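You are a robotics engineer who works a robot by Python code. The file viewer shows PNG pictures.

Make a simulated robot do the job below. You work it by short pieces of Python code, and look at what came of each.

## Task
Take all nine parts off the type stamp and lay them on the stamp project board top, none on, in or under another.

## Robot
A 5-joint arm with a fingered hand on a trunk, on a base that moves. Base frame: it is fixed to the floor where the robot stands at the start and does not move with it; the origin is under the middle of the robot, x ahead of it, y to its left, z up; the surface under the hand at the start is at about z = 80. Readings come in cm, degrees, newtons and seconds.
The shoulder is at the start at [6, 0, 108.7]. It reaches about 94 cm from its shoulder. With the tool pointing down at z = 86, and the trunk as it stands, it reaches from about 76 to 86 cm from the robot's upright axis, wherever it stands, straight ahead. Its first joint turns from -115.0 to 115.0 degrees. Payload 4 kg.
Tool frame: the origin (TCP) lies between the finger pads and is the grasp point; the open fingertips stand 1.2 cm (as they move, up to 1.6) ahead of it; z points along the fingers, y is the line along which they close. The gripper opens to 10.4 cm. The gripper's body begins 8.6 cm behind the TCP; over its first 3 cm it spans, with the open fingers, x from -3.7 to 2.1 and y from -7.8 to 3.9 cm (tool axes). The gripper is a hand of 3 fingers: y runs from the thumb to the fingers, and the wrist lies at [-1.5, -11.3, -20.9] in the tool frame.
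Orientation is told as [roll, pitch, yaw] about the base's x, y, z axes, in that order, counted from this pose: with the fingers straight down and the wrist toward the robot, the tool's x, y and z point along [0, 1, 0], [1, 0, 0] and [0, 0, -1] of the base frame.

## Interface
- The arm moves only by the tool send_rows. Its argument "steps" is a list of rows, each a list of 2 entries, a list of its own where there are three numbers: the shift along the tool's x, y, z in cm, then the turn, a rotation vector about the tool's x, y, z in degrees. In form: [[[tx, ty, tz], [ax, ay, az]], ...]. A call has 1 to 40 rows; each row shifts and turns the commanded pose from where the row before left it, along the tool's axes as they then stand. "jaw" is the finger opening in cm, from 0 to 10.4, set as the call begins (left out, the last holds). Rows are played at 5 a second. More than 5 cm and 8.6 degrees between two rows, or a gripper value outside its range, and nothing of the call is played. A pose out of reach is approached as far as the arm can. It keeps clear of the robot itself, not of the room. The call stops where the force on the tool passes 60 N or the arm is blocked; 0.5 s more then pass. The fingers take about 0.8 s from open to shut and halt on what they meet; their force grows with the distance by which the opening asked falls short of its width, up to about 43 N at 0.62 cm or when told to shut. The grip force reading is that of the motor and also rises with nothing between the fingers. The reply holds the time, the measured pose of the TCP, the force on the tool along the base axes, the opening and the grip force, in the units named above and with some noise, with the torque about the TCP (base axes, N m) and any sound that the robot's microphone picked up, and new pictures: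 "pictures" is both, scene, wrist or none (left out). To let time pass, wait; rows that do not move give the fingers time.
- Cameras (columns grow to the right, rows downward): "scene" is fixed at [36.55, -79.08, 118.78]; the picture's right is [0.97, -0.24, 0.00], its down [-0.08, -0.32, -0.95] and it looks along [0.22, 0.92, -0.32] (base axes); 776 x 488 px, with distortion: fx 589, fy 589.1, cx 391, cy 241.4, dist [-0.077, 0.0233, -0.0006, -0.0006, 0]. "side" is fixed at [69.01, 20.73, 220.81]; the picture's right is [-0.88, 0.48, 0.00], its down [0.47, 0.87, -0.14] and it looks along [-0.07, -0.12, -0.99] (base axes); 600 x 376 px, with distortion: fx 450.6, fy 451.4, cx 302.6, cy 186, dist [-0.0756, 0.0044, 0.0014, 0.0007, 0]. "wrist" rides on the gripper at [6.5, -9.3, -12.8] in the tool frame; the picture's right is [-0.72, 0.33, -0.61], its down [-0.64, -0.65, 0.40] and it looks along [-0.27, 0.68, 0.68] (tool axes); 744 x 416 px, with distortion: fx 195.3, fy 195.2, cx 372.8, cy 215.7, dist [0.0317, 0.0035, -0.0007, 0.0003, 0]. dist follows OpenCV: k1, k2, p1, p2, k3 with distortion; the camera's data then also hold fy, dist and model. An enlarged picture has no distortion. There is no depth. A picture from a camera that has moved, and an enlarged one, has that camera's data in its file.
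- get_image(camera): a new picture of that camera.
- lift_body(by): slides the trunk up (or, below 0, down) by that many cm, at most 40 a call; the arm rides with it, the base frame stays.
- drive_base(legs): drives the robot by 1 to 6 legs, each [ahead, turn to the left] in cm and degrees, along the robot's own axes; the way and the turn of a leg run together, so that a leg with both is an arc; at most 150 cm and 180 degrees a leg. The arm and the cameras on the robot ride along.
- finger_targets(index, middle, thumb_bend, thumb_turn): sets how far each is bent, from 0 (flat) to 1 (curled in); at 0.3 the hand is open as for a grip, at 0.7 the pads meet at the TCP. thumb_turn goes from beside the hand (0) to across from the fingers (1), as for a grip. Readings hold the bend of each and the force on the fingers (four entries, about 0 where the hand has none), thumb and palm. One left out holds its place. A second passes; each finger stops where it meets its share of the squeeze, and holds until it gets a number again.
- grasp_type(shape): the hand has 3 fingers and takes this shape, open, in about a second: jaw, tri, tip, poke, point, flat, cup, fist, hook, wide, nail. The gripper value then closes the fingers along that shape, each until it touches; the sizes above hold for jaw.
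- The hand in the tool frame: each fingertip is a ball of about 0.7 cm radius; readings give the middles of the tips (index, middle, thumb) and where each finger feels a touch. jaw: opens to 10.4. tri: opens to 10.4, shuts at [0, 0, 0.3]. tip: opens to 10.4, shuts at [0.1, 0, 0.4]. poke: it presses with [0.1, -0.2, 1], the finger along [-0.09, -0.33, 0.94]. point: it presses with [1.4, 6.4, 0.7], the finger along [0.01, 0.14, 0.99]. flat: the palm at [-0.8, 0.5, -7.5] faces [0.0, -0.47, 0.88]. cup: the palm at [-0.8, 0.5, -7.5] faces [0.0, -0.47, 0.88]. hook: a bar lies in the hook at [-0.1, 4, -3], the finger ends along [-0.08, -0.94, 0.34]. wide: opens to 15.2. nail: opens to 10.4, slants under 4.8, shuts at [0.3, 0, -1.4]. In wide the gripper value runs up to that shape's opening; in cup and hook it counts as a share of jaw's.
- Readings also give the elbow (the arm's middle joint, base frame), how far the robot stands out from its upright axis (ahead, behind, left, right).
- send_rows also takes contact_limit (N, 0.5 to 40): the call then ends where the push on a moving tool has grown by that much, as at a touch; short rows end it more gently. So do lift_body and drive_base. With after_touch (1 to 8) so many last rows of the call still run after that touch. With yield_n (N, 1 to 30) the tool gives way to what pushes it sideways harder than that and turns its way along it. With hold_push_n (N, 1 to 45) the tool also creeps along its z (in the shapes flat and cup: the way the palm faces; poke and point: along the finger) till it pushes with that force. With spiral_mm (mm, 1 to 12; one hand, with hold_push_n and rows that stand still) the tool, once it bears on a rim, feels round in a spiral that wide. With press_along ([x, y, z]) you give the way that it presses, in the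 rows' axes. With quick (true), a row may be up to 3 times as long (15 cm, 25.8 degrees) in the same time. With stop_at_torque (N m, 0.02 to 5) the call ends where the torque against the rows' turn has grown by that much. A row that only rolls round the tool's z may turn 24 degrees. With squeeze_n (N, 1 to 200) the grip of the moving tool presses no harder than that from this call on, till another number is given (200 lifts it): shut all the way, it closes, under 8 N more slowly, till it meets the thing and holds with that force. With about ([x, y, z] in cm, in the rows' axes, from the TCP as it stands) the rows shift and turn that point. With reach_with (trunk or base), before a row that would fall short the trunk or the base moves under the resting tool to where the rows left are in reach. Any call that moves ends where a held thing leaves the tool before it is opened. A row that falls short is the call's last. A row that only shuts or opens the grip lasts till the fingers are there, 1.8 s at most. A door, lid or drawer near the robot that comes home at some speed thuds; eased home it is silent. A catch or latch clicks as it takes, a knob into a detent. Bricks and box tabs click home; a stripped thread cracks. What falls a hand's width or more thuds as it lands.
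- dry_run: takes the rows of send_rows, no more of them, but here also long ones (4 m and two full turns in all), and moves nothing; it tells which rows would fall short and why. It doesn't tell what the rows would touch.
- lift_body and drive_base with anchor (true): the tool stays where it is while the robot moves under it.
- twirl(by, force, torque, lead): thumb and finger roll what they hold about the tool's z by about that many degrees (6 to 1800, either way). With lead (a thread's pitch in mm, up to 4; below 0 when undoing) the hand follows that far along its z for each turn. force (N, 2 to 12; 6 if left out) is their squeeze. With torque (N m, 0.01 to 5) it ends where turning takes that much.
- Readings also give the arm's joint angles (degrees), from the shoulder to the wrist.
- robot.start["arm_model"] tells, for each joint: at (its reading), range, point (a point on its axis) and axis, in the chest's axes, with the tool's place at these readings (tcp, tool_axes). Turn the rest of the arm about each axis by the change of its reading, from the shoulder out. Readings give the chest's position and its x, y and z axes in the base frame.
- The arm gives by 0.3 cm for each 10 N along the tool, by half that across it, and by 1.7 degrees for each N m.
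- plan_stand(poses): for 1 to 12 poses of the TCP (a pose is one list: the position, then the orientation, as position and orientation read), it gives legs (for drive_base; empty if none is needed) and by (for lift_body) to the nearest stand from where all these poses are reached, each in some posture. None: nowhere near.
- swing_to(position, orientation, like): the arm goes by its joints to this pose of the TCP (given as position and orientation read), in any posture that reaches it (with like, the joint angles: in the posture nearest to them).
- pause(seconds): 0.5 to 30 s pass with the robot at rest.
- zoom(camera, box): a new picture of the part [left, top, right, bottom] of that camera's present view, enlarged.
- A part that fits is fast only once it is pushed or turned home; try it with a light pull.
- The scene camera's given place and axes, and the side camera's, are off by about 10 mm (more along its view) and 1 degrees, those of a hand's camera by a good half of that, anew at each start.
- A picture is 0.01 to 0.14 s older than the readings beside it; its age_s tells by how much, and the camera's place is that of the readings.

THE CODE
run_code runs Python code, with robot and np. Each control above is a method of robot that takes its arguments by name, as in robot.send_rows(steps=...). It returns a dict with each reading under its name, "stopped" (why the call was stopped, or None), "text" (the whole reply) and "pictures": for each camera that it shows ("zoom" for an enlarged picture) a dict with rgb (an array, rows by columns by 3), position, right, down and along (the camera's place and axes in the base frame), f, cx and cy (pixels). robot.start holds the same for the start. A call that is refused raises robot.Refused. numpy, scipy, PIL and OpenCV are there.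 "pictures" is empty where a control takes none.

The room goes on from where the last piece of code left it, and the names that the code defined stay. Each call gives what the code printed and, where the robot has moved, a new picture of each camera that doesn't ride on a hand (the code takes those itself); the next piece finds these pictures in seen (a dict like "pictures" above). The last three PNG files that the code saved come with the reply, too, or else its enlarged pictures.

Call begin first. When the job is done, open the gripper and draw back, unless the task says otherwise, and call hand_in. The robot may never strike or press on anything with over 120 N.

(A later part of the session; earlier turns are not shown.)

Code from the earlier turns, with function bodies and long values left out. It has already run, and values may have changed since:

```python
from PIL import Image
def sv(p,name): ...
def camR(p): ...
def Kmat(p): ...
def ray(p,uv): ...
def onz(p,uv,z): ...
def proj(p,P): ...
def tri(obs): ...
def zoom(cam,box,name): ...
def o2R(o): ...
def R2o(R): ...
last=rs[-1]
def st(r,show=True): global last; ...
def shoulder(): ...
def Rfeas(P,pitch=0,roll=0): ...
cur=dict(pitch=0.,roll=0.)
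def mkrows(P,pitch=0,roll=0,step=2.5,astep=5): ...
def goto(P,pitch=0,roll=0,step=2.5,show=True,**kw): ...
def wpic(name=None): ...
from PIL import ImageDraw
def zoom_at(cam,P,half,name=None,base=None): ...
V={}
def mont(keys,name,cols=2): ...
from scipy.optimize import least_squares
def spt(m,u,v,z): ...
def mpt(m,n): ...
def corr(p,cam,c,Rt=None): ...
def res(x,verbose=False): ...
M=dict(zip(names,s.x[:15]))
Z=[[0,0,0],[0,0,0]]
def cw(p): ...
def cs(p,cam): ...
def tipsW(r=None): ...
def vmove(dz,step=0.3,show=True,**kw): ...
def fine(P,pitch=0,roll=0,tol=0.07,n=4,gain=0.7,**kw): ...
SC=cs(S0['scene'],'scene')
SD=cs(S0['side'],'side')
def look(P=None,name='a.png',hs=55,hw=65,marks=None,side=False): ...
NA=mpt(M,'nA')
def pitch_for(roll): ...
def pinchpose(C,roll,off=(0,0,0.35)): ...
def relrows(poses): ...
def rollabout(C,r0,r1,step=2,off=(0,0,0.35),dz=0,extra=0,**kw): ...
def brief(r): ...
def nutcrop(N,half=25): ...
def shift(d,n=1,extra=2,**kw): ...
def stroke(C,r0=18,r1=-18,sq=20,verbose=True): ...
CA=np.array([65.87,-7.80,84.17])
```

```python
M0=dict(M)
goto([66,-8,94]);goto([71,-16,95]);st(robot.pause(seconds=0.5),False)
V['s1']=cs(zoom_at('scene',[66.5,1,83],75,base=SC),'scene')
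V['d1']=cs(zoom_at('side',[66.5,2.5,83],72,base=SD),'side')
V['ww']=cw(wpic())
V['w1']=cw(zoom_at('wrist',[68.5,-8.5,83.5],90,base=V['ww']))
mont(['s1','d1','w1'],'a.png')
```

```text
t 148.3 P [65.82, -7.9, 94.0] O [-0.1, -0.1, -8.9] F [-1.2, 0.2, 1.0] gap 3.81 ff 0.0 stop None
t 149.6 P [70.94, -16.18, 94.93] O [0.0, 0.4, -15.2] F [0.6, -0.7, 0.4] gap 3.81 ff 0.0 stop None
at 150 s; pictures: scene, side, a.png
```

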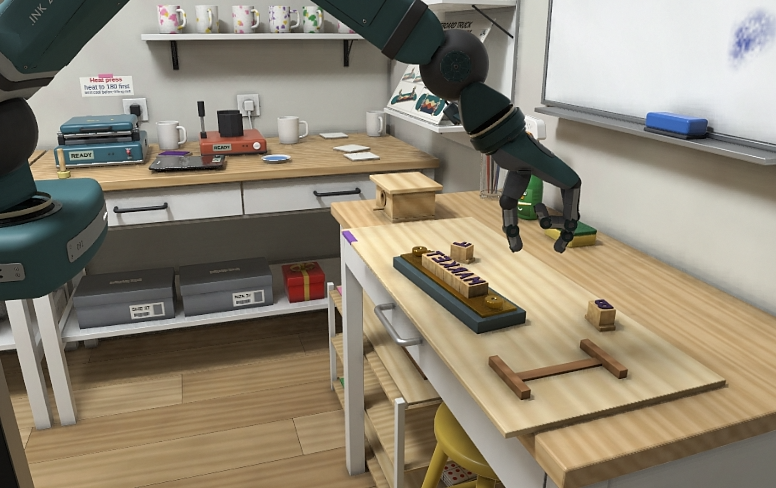

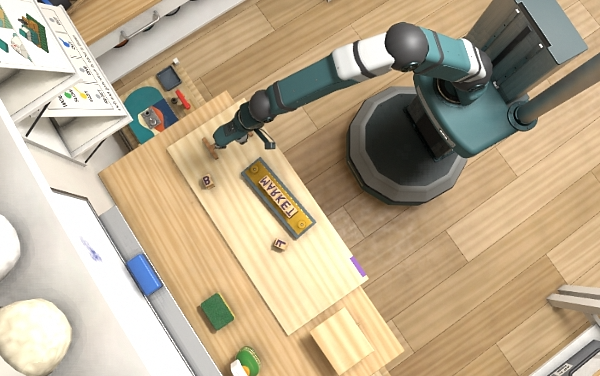

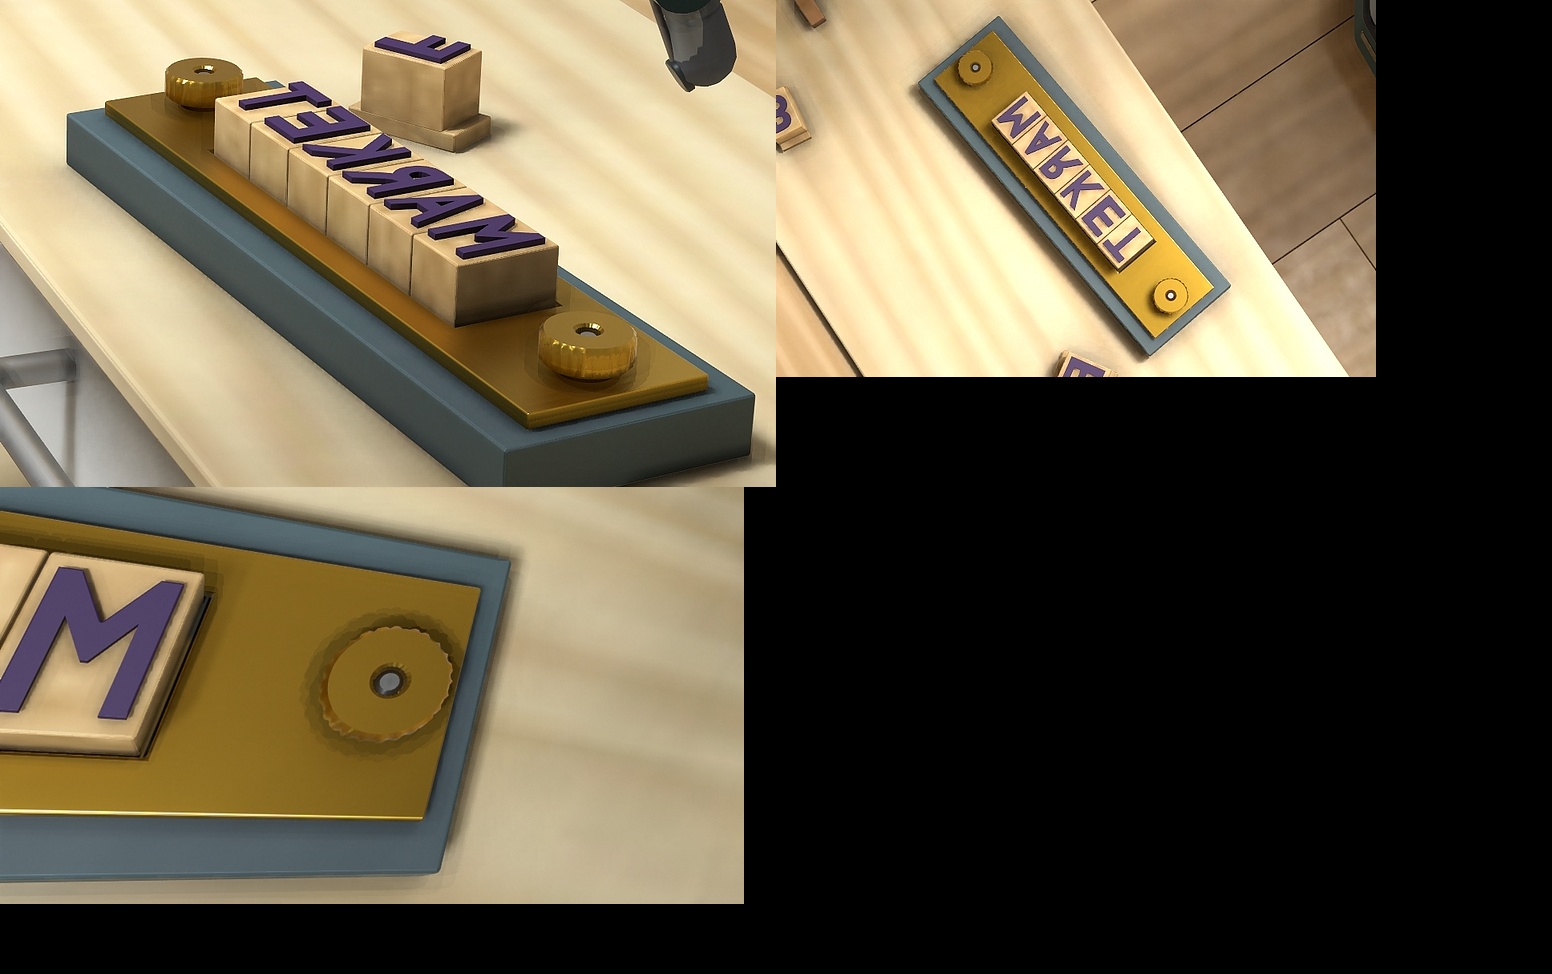

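```python
def fitpose(obs):
    def f(x,v=False):
        m=dict(M);m.update(cx=x[0],cy=x[1],yaw=x[2]);out=[]
        for k,(off,d) in obs.items():
            e=proj(V[k],[mpt(m,n) for n in d])-(np.array(list(d.values()))-off)
            if v: print(k,np.round(e,1).tolist())
            out+=list(e.ravel())
        return np.array(out)
    s=least_squares(f,[M['cx'],M['cy'],M['yaw']],loss='soft_l1');f(s.x,True)
    M.update(cx=s.x[0],cy=s.x[1],yaw=s.x[2]);print('pose',s.x,'moved',s.x-[M0['cx'],M0['cy'],M0['yaw']],mpt(M,'nA'),mpt(M,'nB'))
fitpose({'s1':((0,0),dict(nA=(589,328),nB=(204,69),pA0=(528,415),pA1=(708,375),bA0=(504,453),bA1=(755,394),bB0=(67,113),pB0=(105,101))),
'd1':((776,0),dict(nA=(975,67),nB=(1171,295),bA0=(999,16),bA1=(919,82),bB0=(1230,285),bB1=(1149,353))),
'w1':((0,487),dict(nA=(390,680),pA0=(423,819),pA1=(480,588),bA1=(511,561),bA0=(441,872)))})
```

```text
s1 [[0.6, 3.3], [0.2, 1.8], [2.0, 1.0], [1.0, 0.7], [3.9, -0.7], [1.7, 1.0], [-0.1, 1.5], [0.6, 1.3]]
d1 [[0.3, 0.2], [-1.0, -0.7], [-0.5, -0.4], [-1.1, 0.6], [0.2, -1.0], [0.2, 0.9]]
w1 [[-0.9, 0.2], [-1.1, 1.1], [-1.1, 0.6], [-1.0, -0.4], [-3.2, 0.9]]
pose [66.47  2.03 12.16] moved [ 1.64 -1.23  6.52] [68.82 -8.87 84.35] [64.12 12.92 84.35]
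at 150 s; pictures: none, as the robot has not moved
```

```python
def fine(P,pitch=0,roll=0,tol=(0.06,0.1,0.08),n=12,gain=0.4,show=True,**kw):
    P=np.array(P,float);tol=np.array(tol)*np.ones(3)
    for i in range(n+1):
        st(robot.pause(seconds=0.5),False)
        e=P-last['position'];et=o2R(last['orientation']).T@e
        if np.all(np.abs(et)<=tol) or i==n: break
        g=gain if np.linalg.norm(e)<0.35 else 0.85
        rows=mkrows(np.array(last['position'])+g*e,pitch,roll)
        if np.linalg.norm(rows[0][1])<0.8: rows[0][1]=(0.4*np.array(rows[0][1])).tolist()
        r=st(robot.send_rows(steps=rows,**kw),False)
        if r['stopped']: print(r['stopped']);break
    cur.update(pitch=pitch,roll=roll)
    ok=bool(np.all(np.abs(et)<=tol))
    if show: print('fine',i,ok,last['position'],last['orientation'])
    return ok
def look(P=None,name='a.png',hs=55,hw=65,marks=None,side=False,tips=False):
    P=np.array(last['position']) if P is None else np.array(P)
    V['ls']=cs(zoom_at('scene',P,hs,base=SC),'scene')
    V['lwf']=cw(wpic());V['lw']=cw(zoom_at('wrist',P,hw,base=V['lwf']))
    ks=['ls','lw']
    if side: V['ld']=cs(zoom_at('side',P,50,base=SD),'side');ks.append('ld')
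    for k in ks:
        q=V[k];im=Image.fromarray(q['rgb'].astype(np.uint8));d=ImageDraw.Draw(im)
        if marks is not None:
            for u,v in proj(q,marks): d.ellipse([u-2,v-2,u+2,v+2],fill='red')
        if tips:
            for T in tipsW():
                u,v=proj(q,T)[0];rr=0.7*q['f']/np.linalg.norm(T-q['position']);d.ellipse([u-rr,v-rr,u+rr,v+rr],outline='lime')
        V['o'+k]=dict(rgb=np.array(im))
    mont(['o'+k for k in ks],name)
NA=mpt(M,'nA');NB=mpt(M,'nB')
goto([NA[0],NA[1],90]);goto([NA[0],NA[1],86.2],step=1)
goto([NA[0],NA[1],84.65],step=0.3,contact_limit=3);fine([NA[0],NA[1],84.62],contact_limit=3)
look(NA,marks=[NA],tips=True,hw=75)
```

```text
t 151.3 P [68.96, -8.77, 90.06] O [0.1, -0.2, -9.5] F [-0.2, -0.5, -0.4] gap 3.81 ff 0.0 stop None
t 152.6 P [68.64, -8.72, 86.19] O [0.1, -0.1, -9.5] F [-0.1, 0.6, -0.1] gap 3.81 ff 0.0 stop None
t 154.3 P [68.96, -9.03, 84.61] O [-0.1, 0.3, -9.1] F [-1.1, -0.3, 1.1] gap 3.81 ff 0.1 stop None
fine 8 True [68.79, -8.92, 84.6] [-0.1, 0.2, -9.4]
at 163 s; pictures: scene, side, a.png
```

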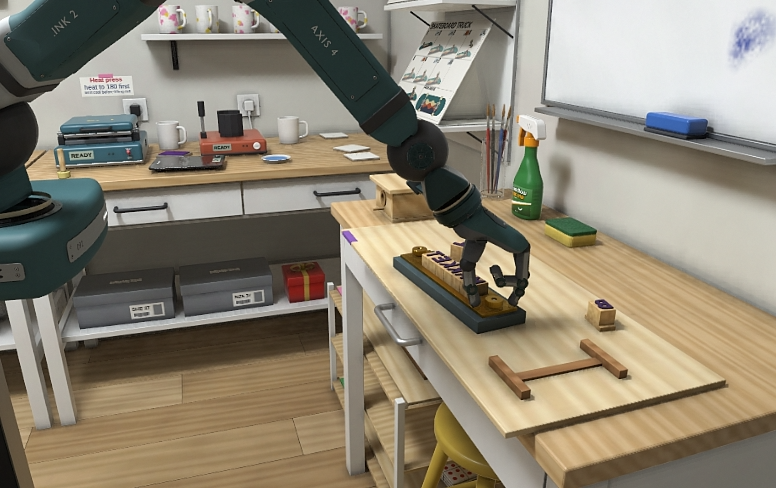

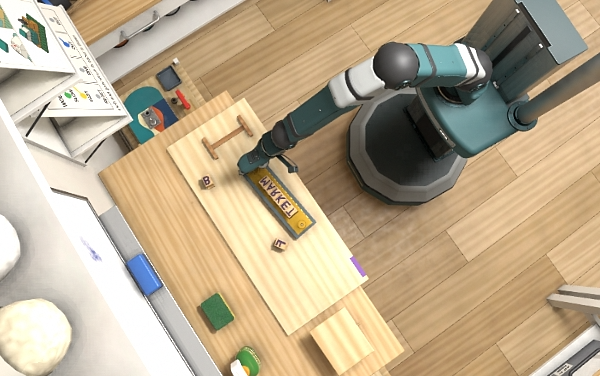

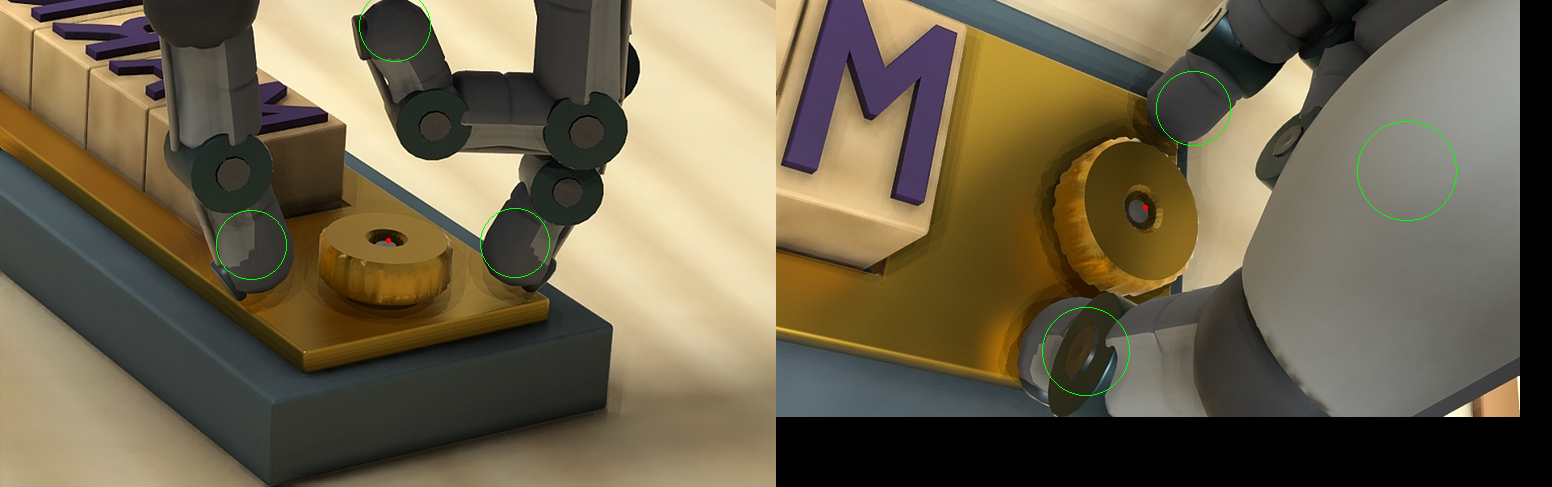

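```python
def tw(by,force=7,**kw):
    r=st(robot.twirl(by=by,force=force,**kw),False)
    print('twirl',r.get('fingers rolled'),r.get('strokes'),r['stopped'],'P',r['position'],'F',r['ft_force'],r.get('mean force'),'gap',r['finger_gap'],'ff',r['finger_force'],r.get('touch'),r.get('sound'))
    return r
V['c0']=nutcrop(NA,50)
r=tw(-90,8)
V['c1']=nutcrop(NA,50)
mont(['c0','c1'],'b.png')
```

```text
twirl -68.0 2 it turns too hard, or the strokes slip, at about 0.11 N m P [68.76, -8.98, 84.59] F [-0.1, -0.7, -0.1] [-0.46, 0.0, 0.13] gap 2.35 ff 0.1 None None
at 171 s; pictures: scene, side, b.png
```

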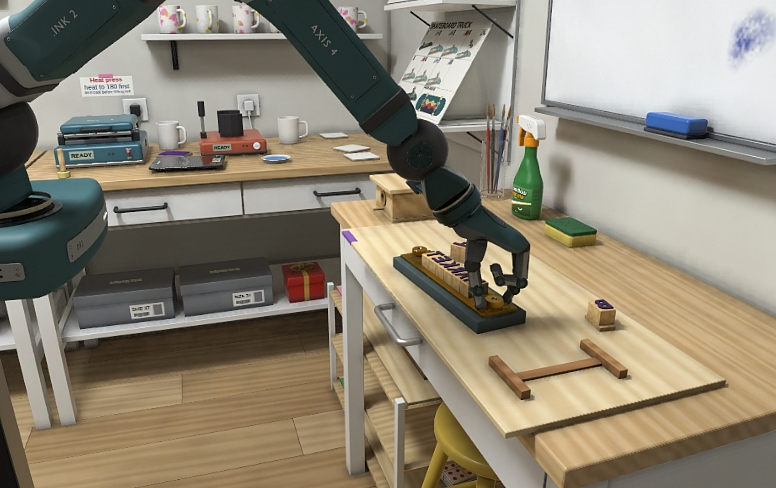

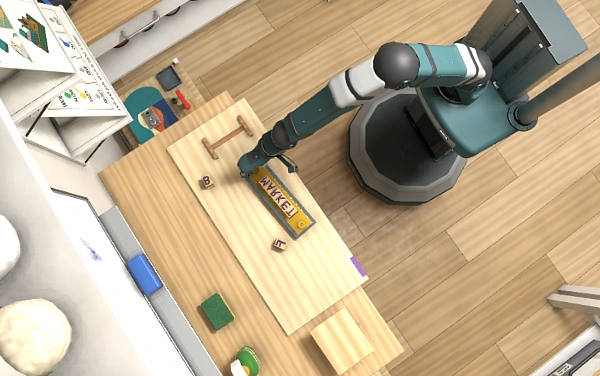

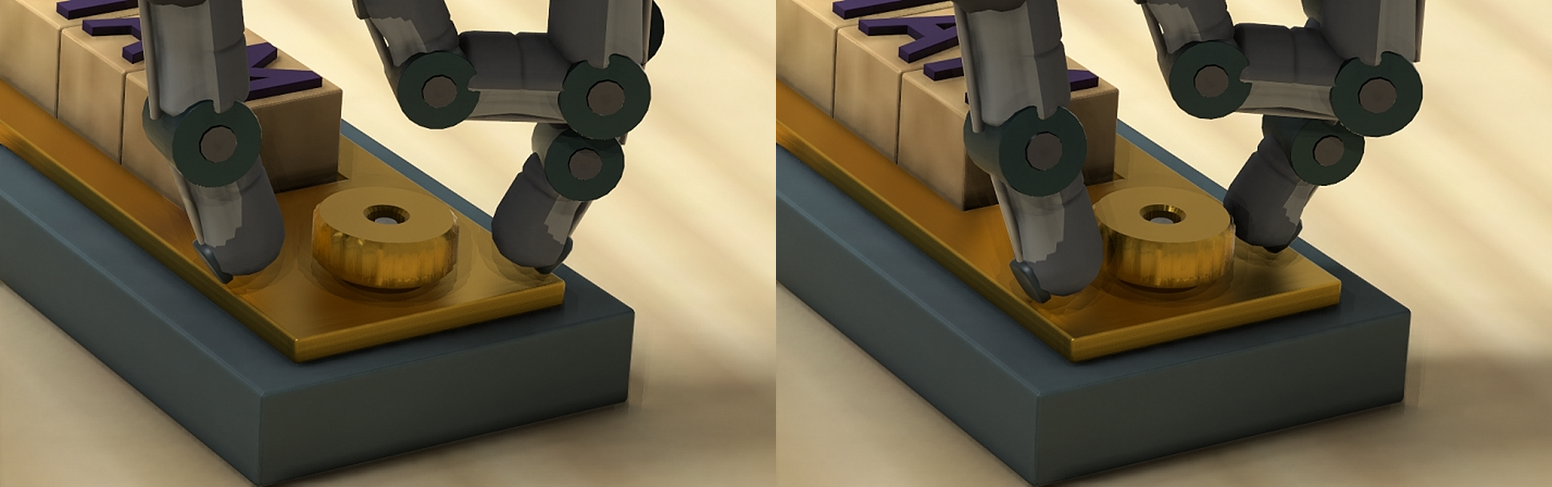

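```python
for k in range(3):
    r=tw(-150,10)
    V[f'c{k+1}']=nutcrop(NA,50)
    if np.linalg.norm(r['ft_force'])>4: break
mont(['c0','c1','c2','c3'],'b.png')
```

```text
twirl -70.0 2 it turns too hard, or the strokes slip, at about 0.11 N m P [68.76, -8.97, 84.58] F [0.4, 0.0, 0.7] [-0.63, -0.41, 0.1] gap 2.08 ff 0.1 [None, None, [-0.71, -2.49, 1.38]] None
twirl -148.0 7 None P [68.76, -8.99, 84.56] F [0.1, -0.2, 0.1] [0.42, -0.07, 0.24] gap 3.05 ff 0.0 None None
twirl -140.0 6 it turns too hard, or the strokes slip, at about 0.08 N m P [68.76, -8.98, 84.57] F [0.3, -0.7, -0.6] [0.17, 0.21, 0.22] gap 2.77 ff 0.0 None None
at 209 s; pictures: scene, side, b.png
```

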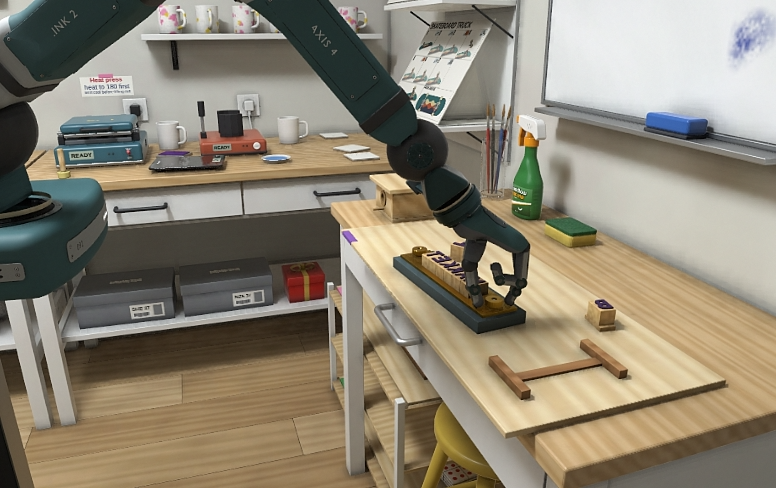

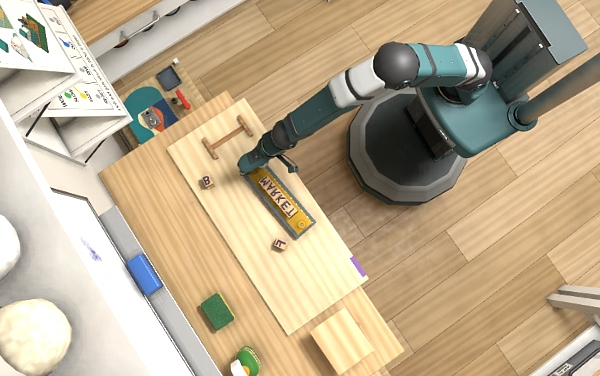

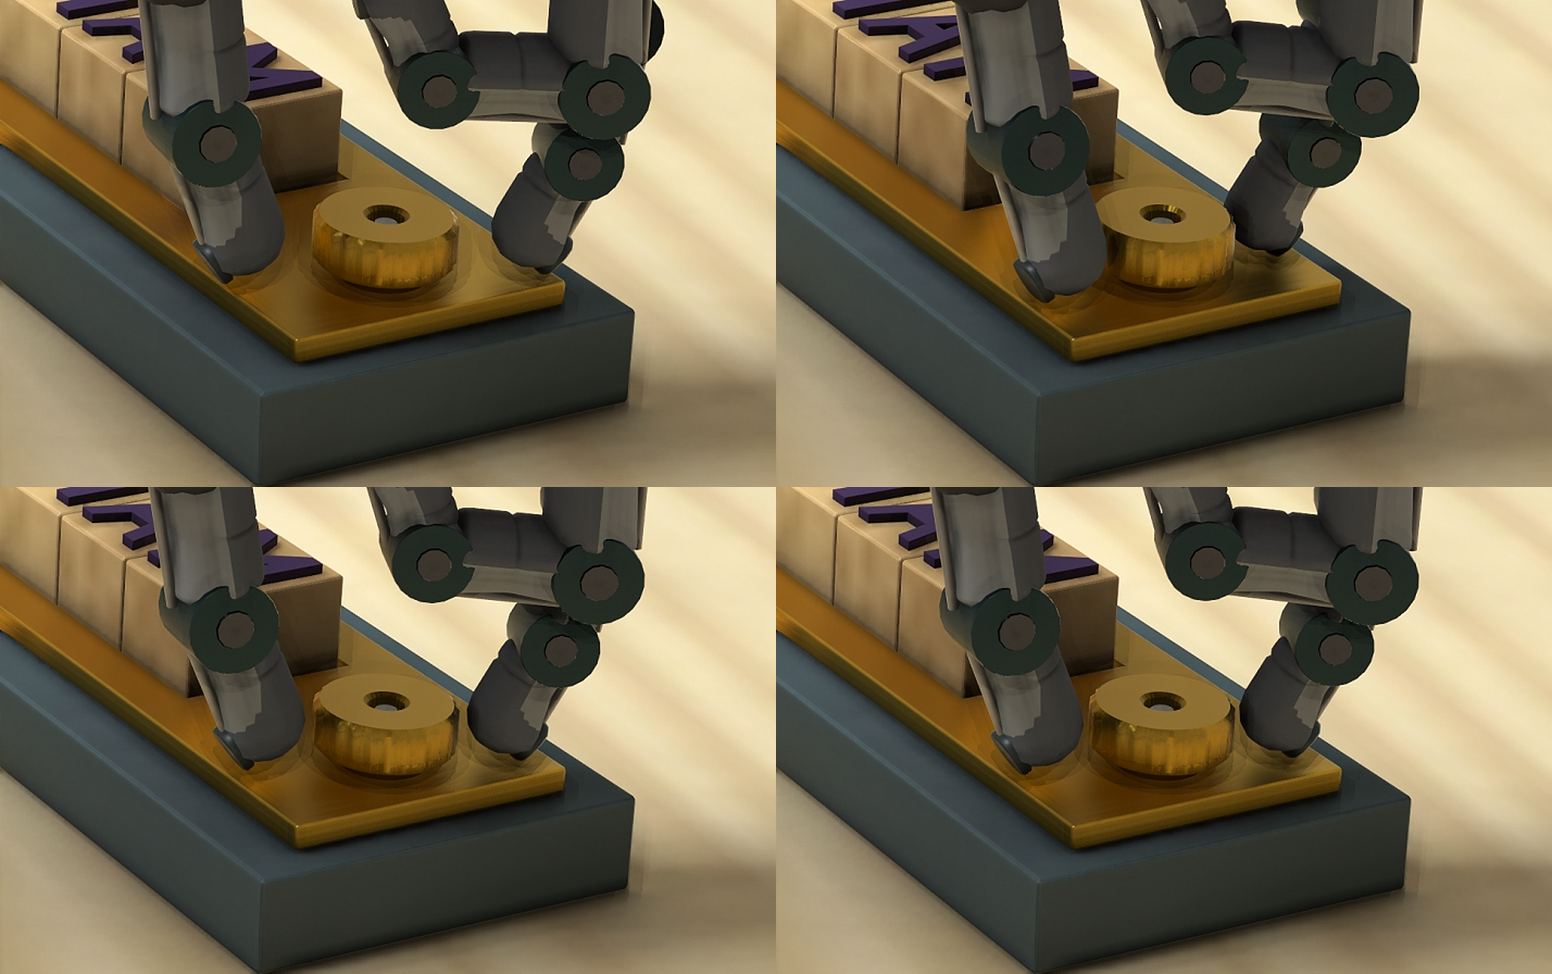

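```python
def crops(keys,box,scale,name):
    ims=[Image.fromarray(V[k]['rgb'].astype(np.uint8)).crop(box).resize(((box[2]-box[0])*scale,(box[3]-box[1])*scale),Image.BICUBIC) for k in keys]
    for i,im in enumerate(ims): V[f'_{i}']=dict(rgb=np.array(im))
    mont([f'_{i}' for i in range(len(ims))],name)
crops(['c0','c1','c2','c3'],(295,175,480,305),4,'a.png')
st(robot.send_rows(steps=[Z]*4,jaw=3.8))
V['old']=V['lw']
look(NA,marks=[NA],hw=75,name='b.png')
V['new']=V['lw']
crops(['old','new'],(260,110,450,310),4,'c.png')
```

```text
t 215.1 P [68.77, -8.98, 84.56] O [-0.1, 0.2, -9.4] F [0.1, -0.1, 0.1] gap 3.35 ff 0.0 stop None
at 215 s; pictures: scene, side, a.png, b.png, c.png
```

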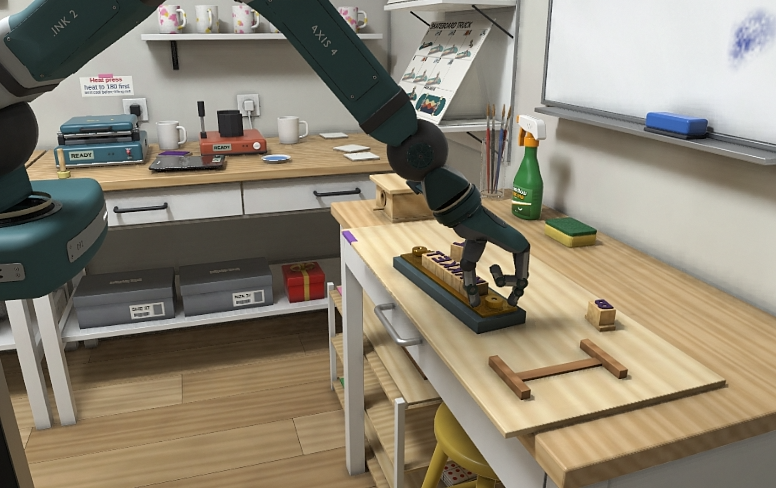

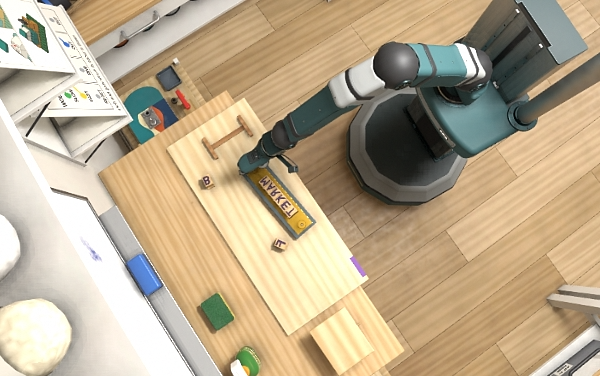

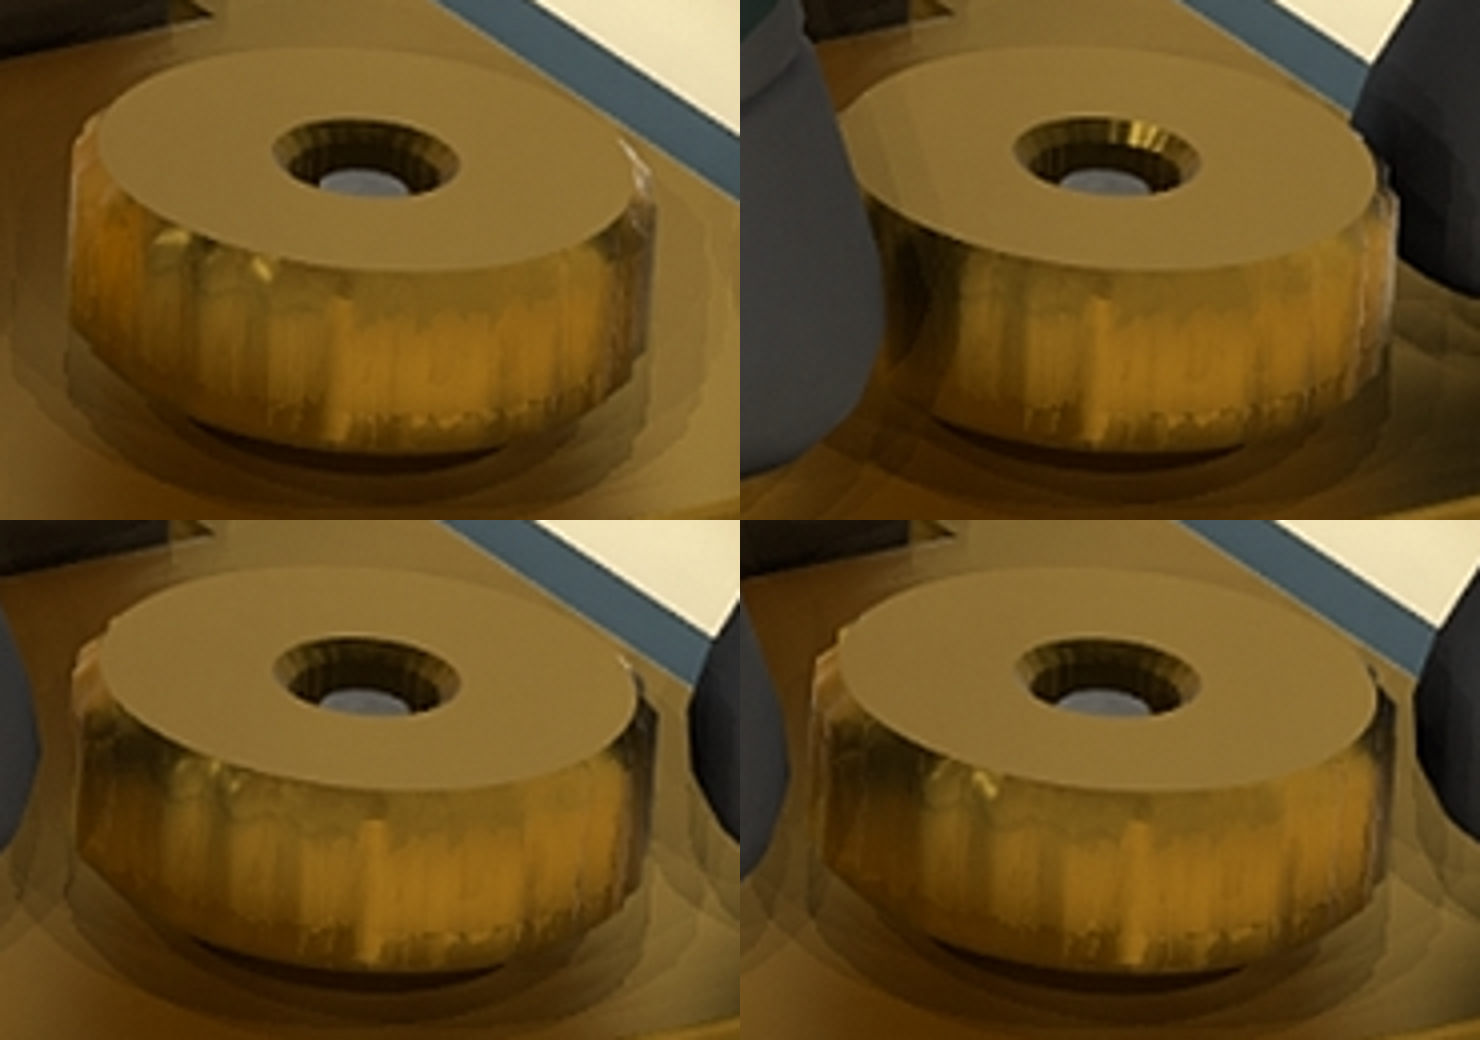

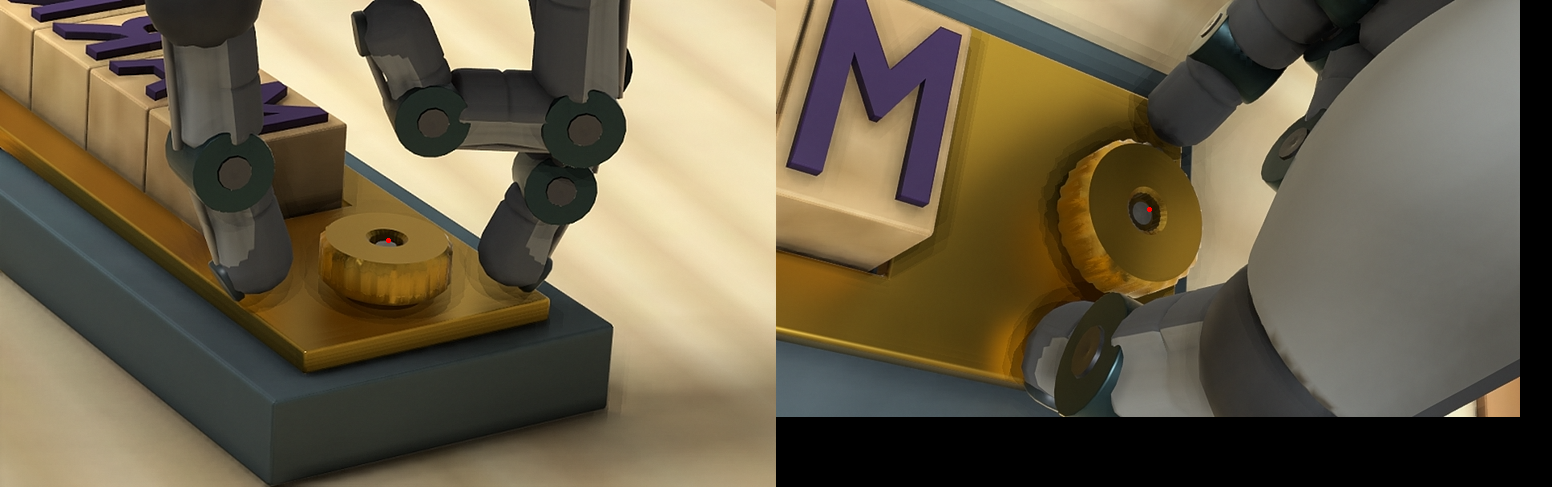

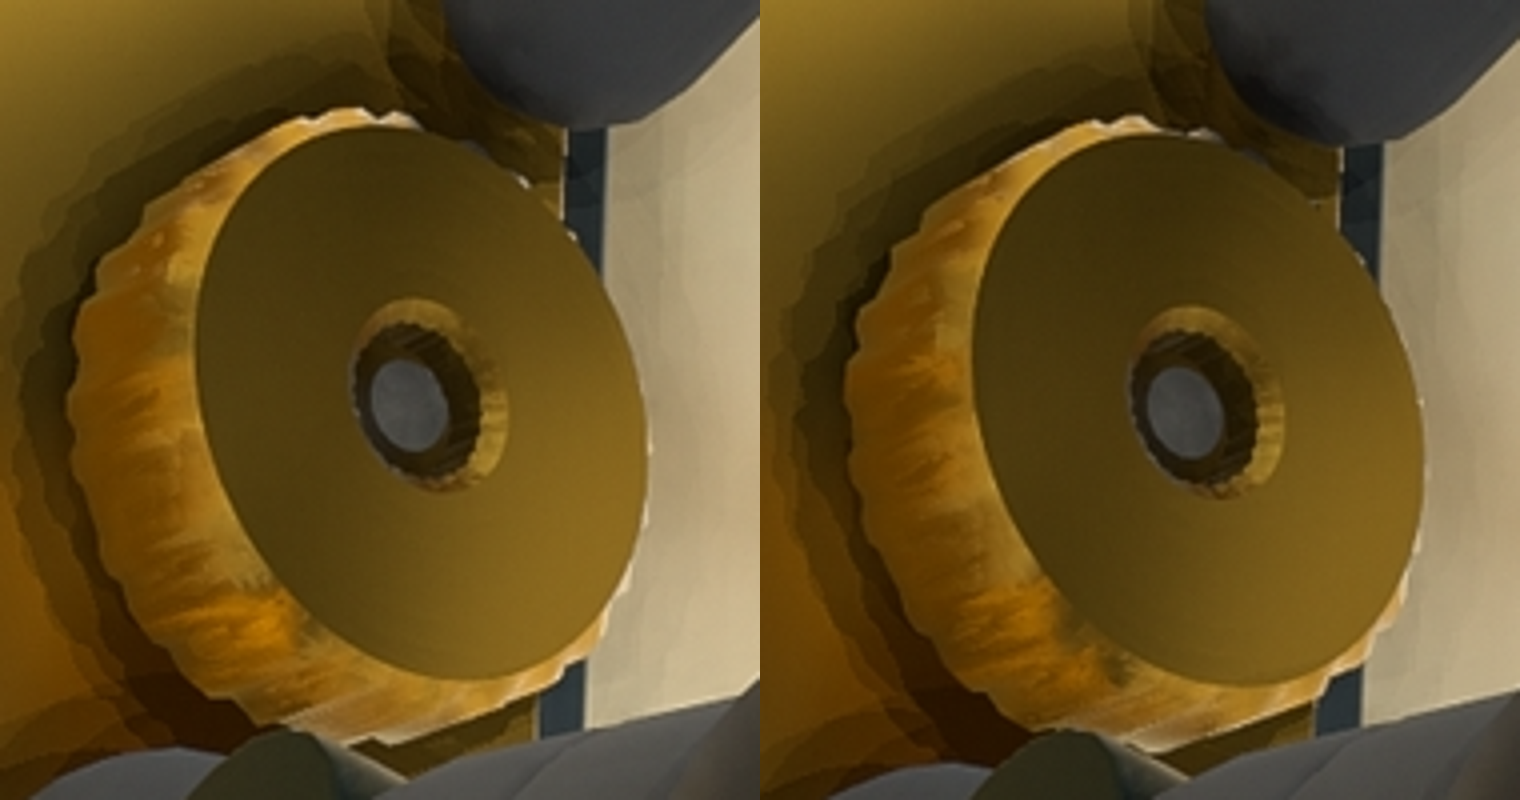

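```python
def mf(r): return np.array(r.get('mean force',r['ft_force']))
def stroke(C,r0=16,r1=-16,sq=14,fmax=4.5,dstep=4,bias=-0.03):
    st(robot.send_rows(steps=[Z]*4,jaw=3.7),False)
    if abs(cur['roll']-r0)>0.1:
        r=rollabout(C,cur['roll'],r0,step=4,contact_limit=4)
        if r['stopped']: brief(r);return None
    P,pi,R=pinchpose(C,r0);P=P+R[:,0]*bias
    if not fine(P,pi,r0,tol=(0.06,0.12,0.09),n=16,contact_limit=4,show=False): print('not centred',last['position'],P);return None
    r=st(robot.send_rows(steps=[Z]*5,jaw=0,squeeze_n=6),False)
    if r['stopped'] or r['finger_gap']<1.6: brief(r);return None
    r=st(robot.send_rows(steps=[Z]*3,jaw=0,squeeze_n=sq),False)
    T=[r['ft_torque'][2]];F=[mf(r)]
    a=np.linspace(r0,r1,int(round(abs(r1-r0)/dstep))+1)
    for u,v in zip(a[:-1],a[1:]):
        r=rollabout(C,u,v,step=2,extra=2);T.append(r['ft_torque'][2]);F.append(mf(r))
        if r['stopped'] or abs(T[-1])>0.35 or np.linalg.norm(F[-1])>fmax or r['finger_gap']<1.6: print('halt');brief(r);break
    print('T',T,'\n Fx',np.round(F,1)[:,0],'\n Fy',np.round(F,1)[:,1],'\n Fz',np.round(F,1)[:,2],'gap',r['finger_gap'])
    if r['stopped']: return None
    st(robot.send_rows(steps=[Z]*4,jaw=3.7),False)
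    return T
CA=np.array([68.79,-8.93,84.2])
V['c0']=nutcrop(NA,50)
T=stroke(CA)
V['c1']=nutcrop(NA,50)
crops(['c0','c1'],(295,175,480,305),4,'a.png')
```

```text
T [0.01, 0.0, -0.01, -0.06, -0.14, -0.1, -0.12, -0.07, -0.11] 
 Fx [ 0.5  1.4  0.6  0.3 -0.2 -0.   0.9  1.5  1.7] 
 Fy [ 0.9  1.5  1.4  0.2 -1.7 -1.5 -1.7 -1.1 -1.2] 
 Fz [ 0.2  0.4  0.  -0.3  0.8  0.3  0.5 -0.1  0.7] gap 1.96
at 231 s; pictures: scene, side, a.png
```

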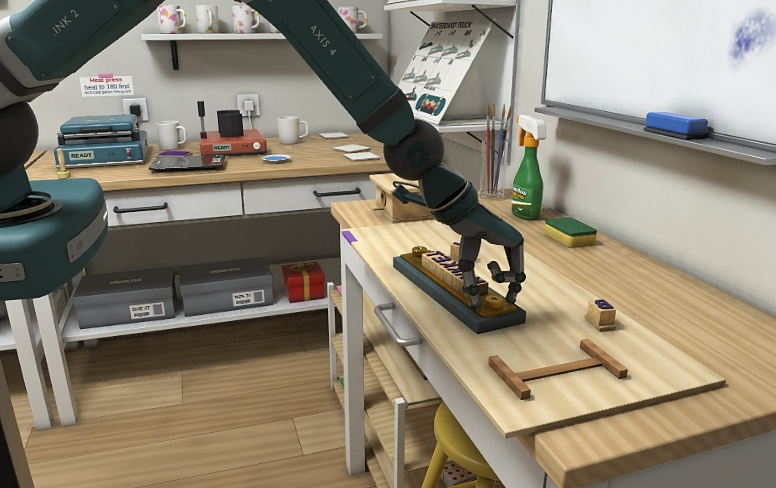

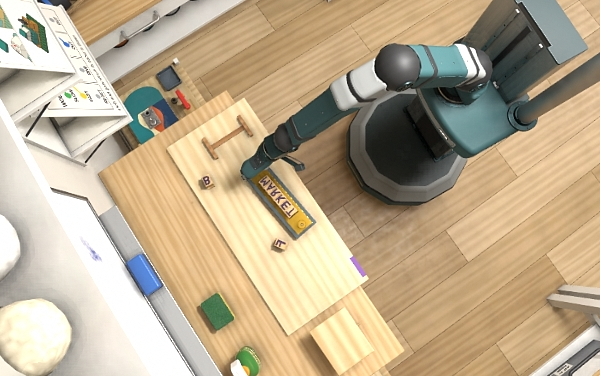

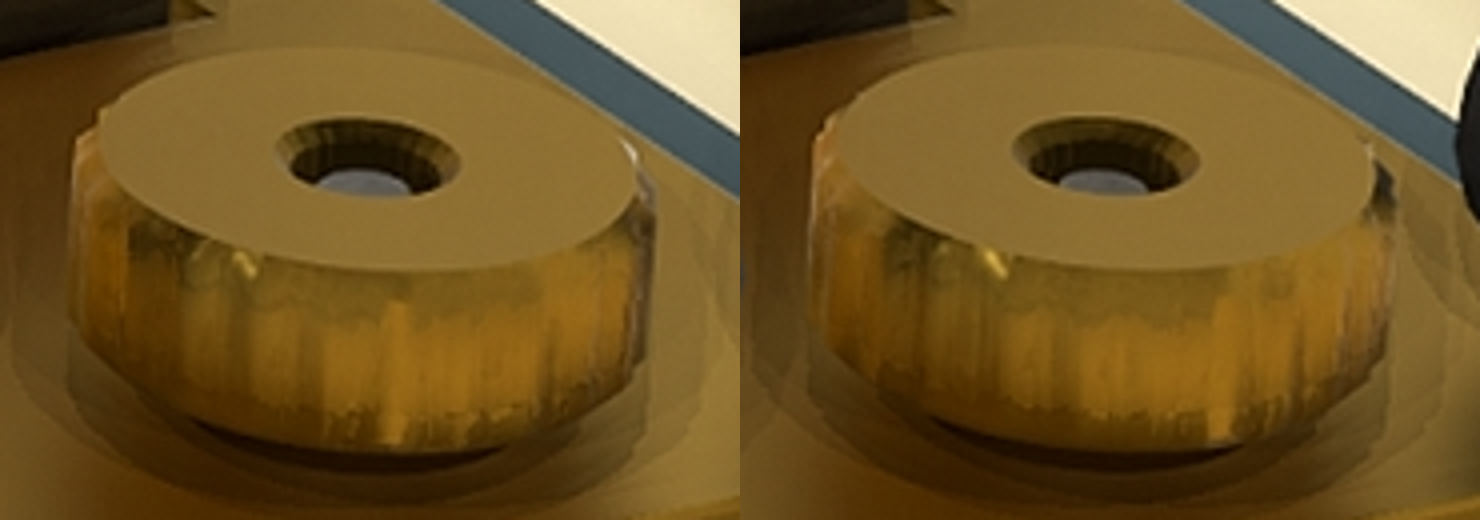

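```python
for k in range(4):
    T=stroke(CA,20,-20,sq=13)
    if T is None or len(T)<11: break
    if abs(np.mean(T[-5:]))<0.035: break
V['c1']=nutcrop(NA,50)
crops(['c0','c1'],(295,175,480,305),4,'a.png')
```

```text
T [0.0, -0.01, -0.05, -0.15, -0.08, -0.11, -0.08, -0.12, -0.12, -0.09, -0.1] 
 Fx [ 0.6  0.8 -0.1  0.4  0.5  0.1  1.6  2.   0.2  0.5  0.3] 
 Fy [ 0.2 -0.  -0.8  0.9  0.6  2.  -0.1 -0.7  0.2 -1.2 -0.7] 
 Fz [ 1.4 -0.   2.4  0.9  0.4  0.6  1.9  2.6  3.   2.5  2.7] gap 1.91
P [68.76, -8.78, 84.54] O [-6.7, 0.0, 0.0] F [-0.5, 0.0, 0.4] T [0.0, -0.03, 0.01] ff [0.1, 0.0, 0.0, 0.0, 0.1, 0.0] tips [0.06, 2.78, 0.51] [0.0, -2.83, 0.31] touch None stopped in row 4: the held thing left the tool; the commanded pose is now the measured one
at 256 s; pictures: scene, side, a.png
```

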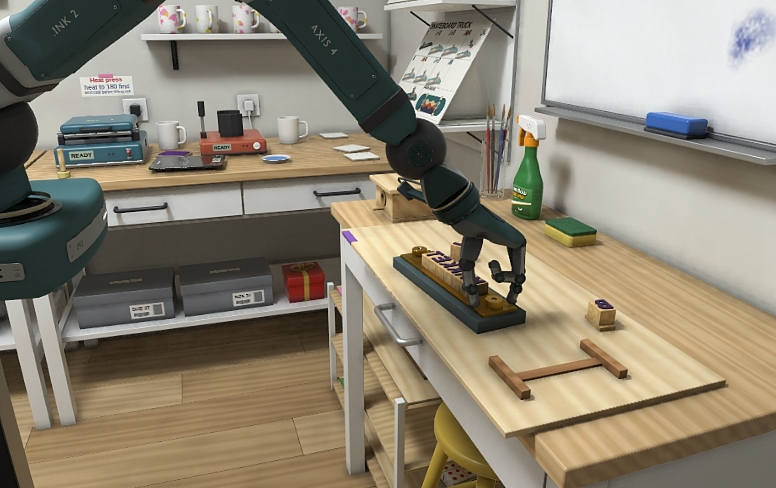

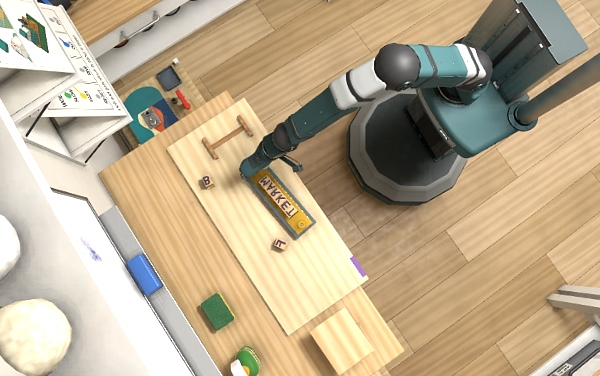

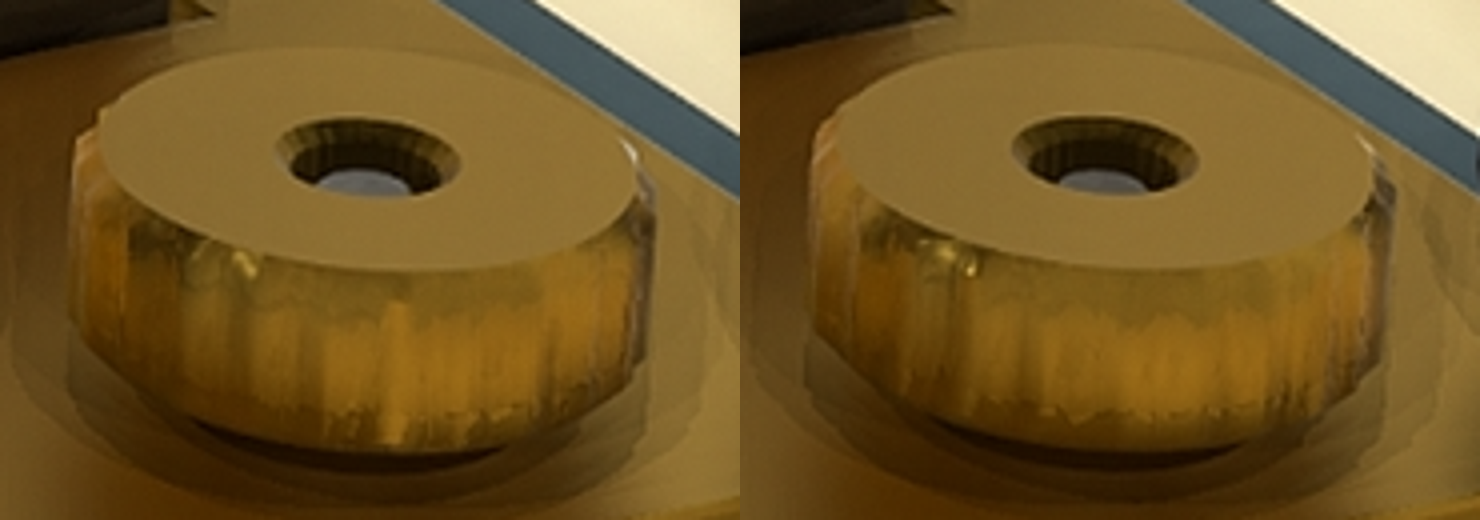

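```python
def sync():
    j=last['joint angles'];cur.update(roll=j[6],pitch=j[1]+j[3]+j[5]-143.0)
def swingopen(C,r0):
    for i in range(3):
        sync()
        if abs(cur['roll']-r0)<1: return True
        r=rollabout(C,cur['roll'],r0,step=4,contact_limit=4)
        if r['stopped'] and 'held thing left' not in r['stopped']: brief(r);return False
    sync();return abs(cur['roll']-r0)<1
def stroke(C,r0=16,r1=-16,sq=14,fmax=4.5,dstep=4,bias=-0.03):
    if last['finger_gap']<3.2: st(robot.send_rows(steps=[Z]*4,jaw=3.7),False)
    if not swingopen(C,r0): return None
    P,pi,R=pinchpose(C,r0);P=P+R[:,0]*bias
    if not fine(P,pi,r0,tol=(0.06,0.12,0.09),n=16,contact_limit=4,show=False): print('not centred',last['position'],P);return None
    r=st(robot.send_rows(steps=[Z]*5,jaw=0,squeeze_n=6),False)
    if r['stopped'] or r['finger_gap']<1.6: brief(r);return None
    r=st(robot.send_rows(steps=[Z]*3,jaw=0,squeeze_n=sq),False)
    T=[r['ft_torque'][2]];F=[mf(r)]
    a=np.linspace(r0,r1,int(round(abs(r1-r0)/dstep))+1)
    for u,v in zip(a[:-1],a[1:]):
        r=rollabout(C,u,v,step=2,extra=2);T.append(r['ft_torque'][2]);F.append(mf(r))
        if r['stopped'] or abs(T[-1])>0.35 or np.linalg.norm(F[-1][:2])>fmax or abs(F[-1][2])>7 or r['finger_gap']<1.6: print('halt');brief(r);break
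    print('T',T,'mean',round(np.mean(T[-5:]),3),'Fmax',np.abs(F).max(0),'Fend',F[-1],'gap',r['finger_gap'])
    if r['stopped']: return None
    st(robot.send_rows(steps=[Z]*4,jaw=3.7),False)
    return T
sync();print(cur)
CA=np.array([68.79,-8.93,84.24])
for k in range(4):
    T=stroke(CA,20,-20,sq=13)
    if T is None or len(T)<11: break
    if abs(np.mean(T[-5:]))<0.035: break
V['c1']=nutcrop(NA,50)
crops(['c0','c1'],(295,175,480,305),4,'a.png')
```

```text
{'pitch': -0.5999999999999943, 'roll': -11.1}
T [0.03, 0.0, -0.03, -0.05, -0.12, -0.09, -0.1, -0.1, -0.1, -0.06, -0.03] mean -0.078 Fmax [1.33 1.27 1.12] Fend [-1.32  0.26  0.32] gap 2.16
T [0.0, -0.02, -0.04, -0.06, -0.09, -0.1, -0.05, -0.02, -0.04, -0.06, -0.05] mean -0.044 Fmax [1.28 1.92 2.3 ] Fend [-0.89 -1.43  0.96] gap 2.02
T [-0.05, -0.03, -0.04, -0.01, -0.03, -0.07, -0.04, -0.04, -0.04, -0.05, -0.01] mean -0.036 Fmax [2.17 2.38 0.25] Fend [-2.17 -0.64 -0.18] gap 2.28
halt
P [68.77, -8.8, 84.61] O [2.5, -0.3, -13.1] F [4.13, 2.03, 0.17] T [0.01, -0.05, -0.07] ff [14.5, 0.0, 0.1, 0.0, 11.7, 0.1] tips [-0.02, 1.53, 0.4] [0.09, -1.89, 0.28] touch [[-0.1, 1.19, 0.51], None, [-0.1, -1.45, 0.25]] None
T [-0.02, 0.0, -0.01, -0.02, -0.07] mean -0.024 Fmax [4.13 2.15 0.62] Fend [4.13 2.03 0.17] gap 1.83
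at 338 s; pictures: scene, side, a.png
```

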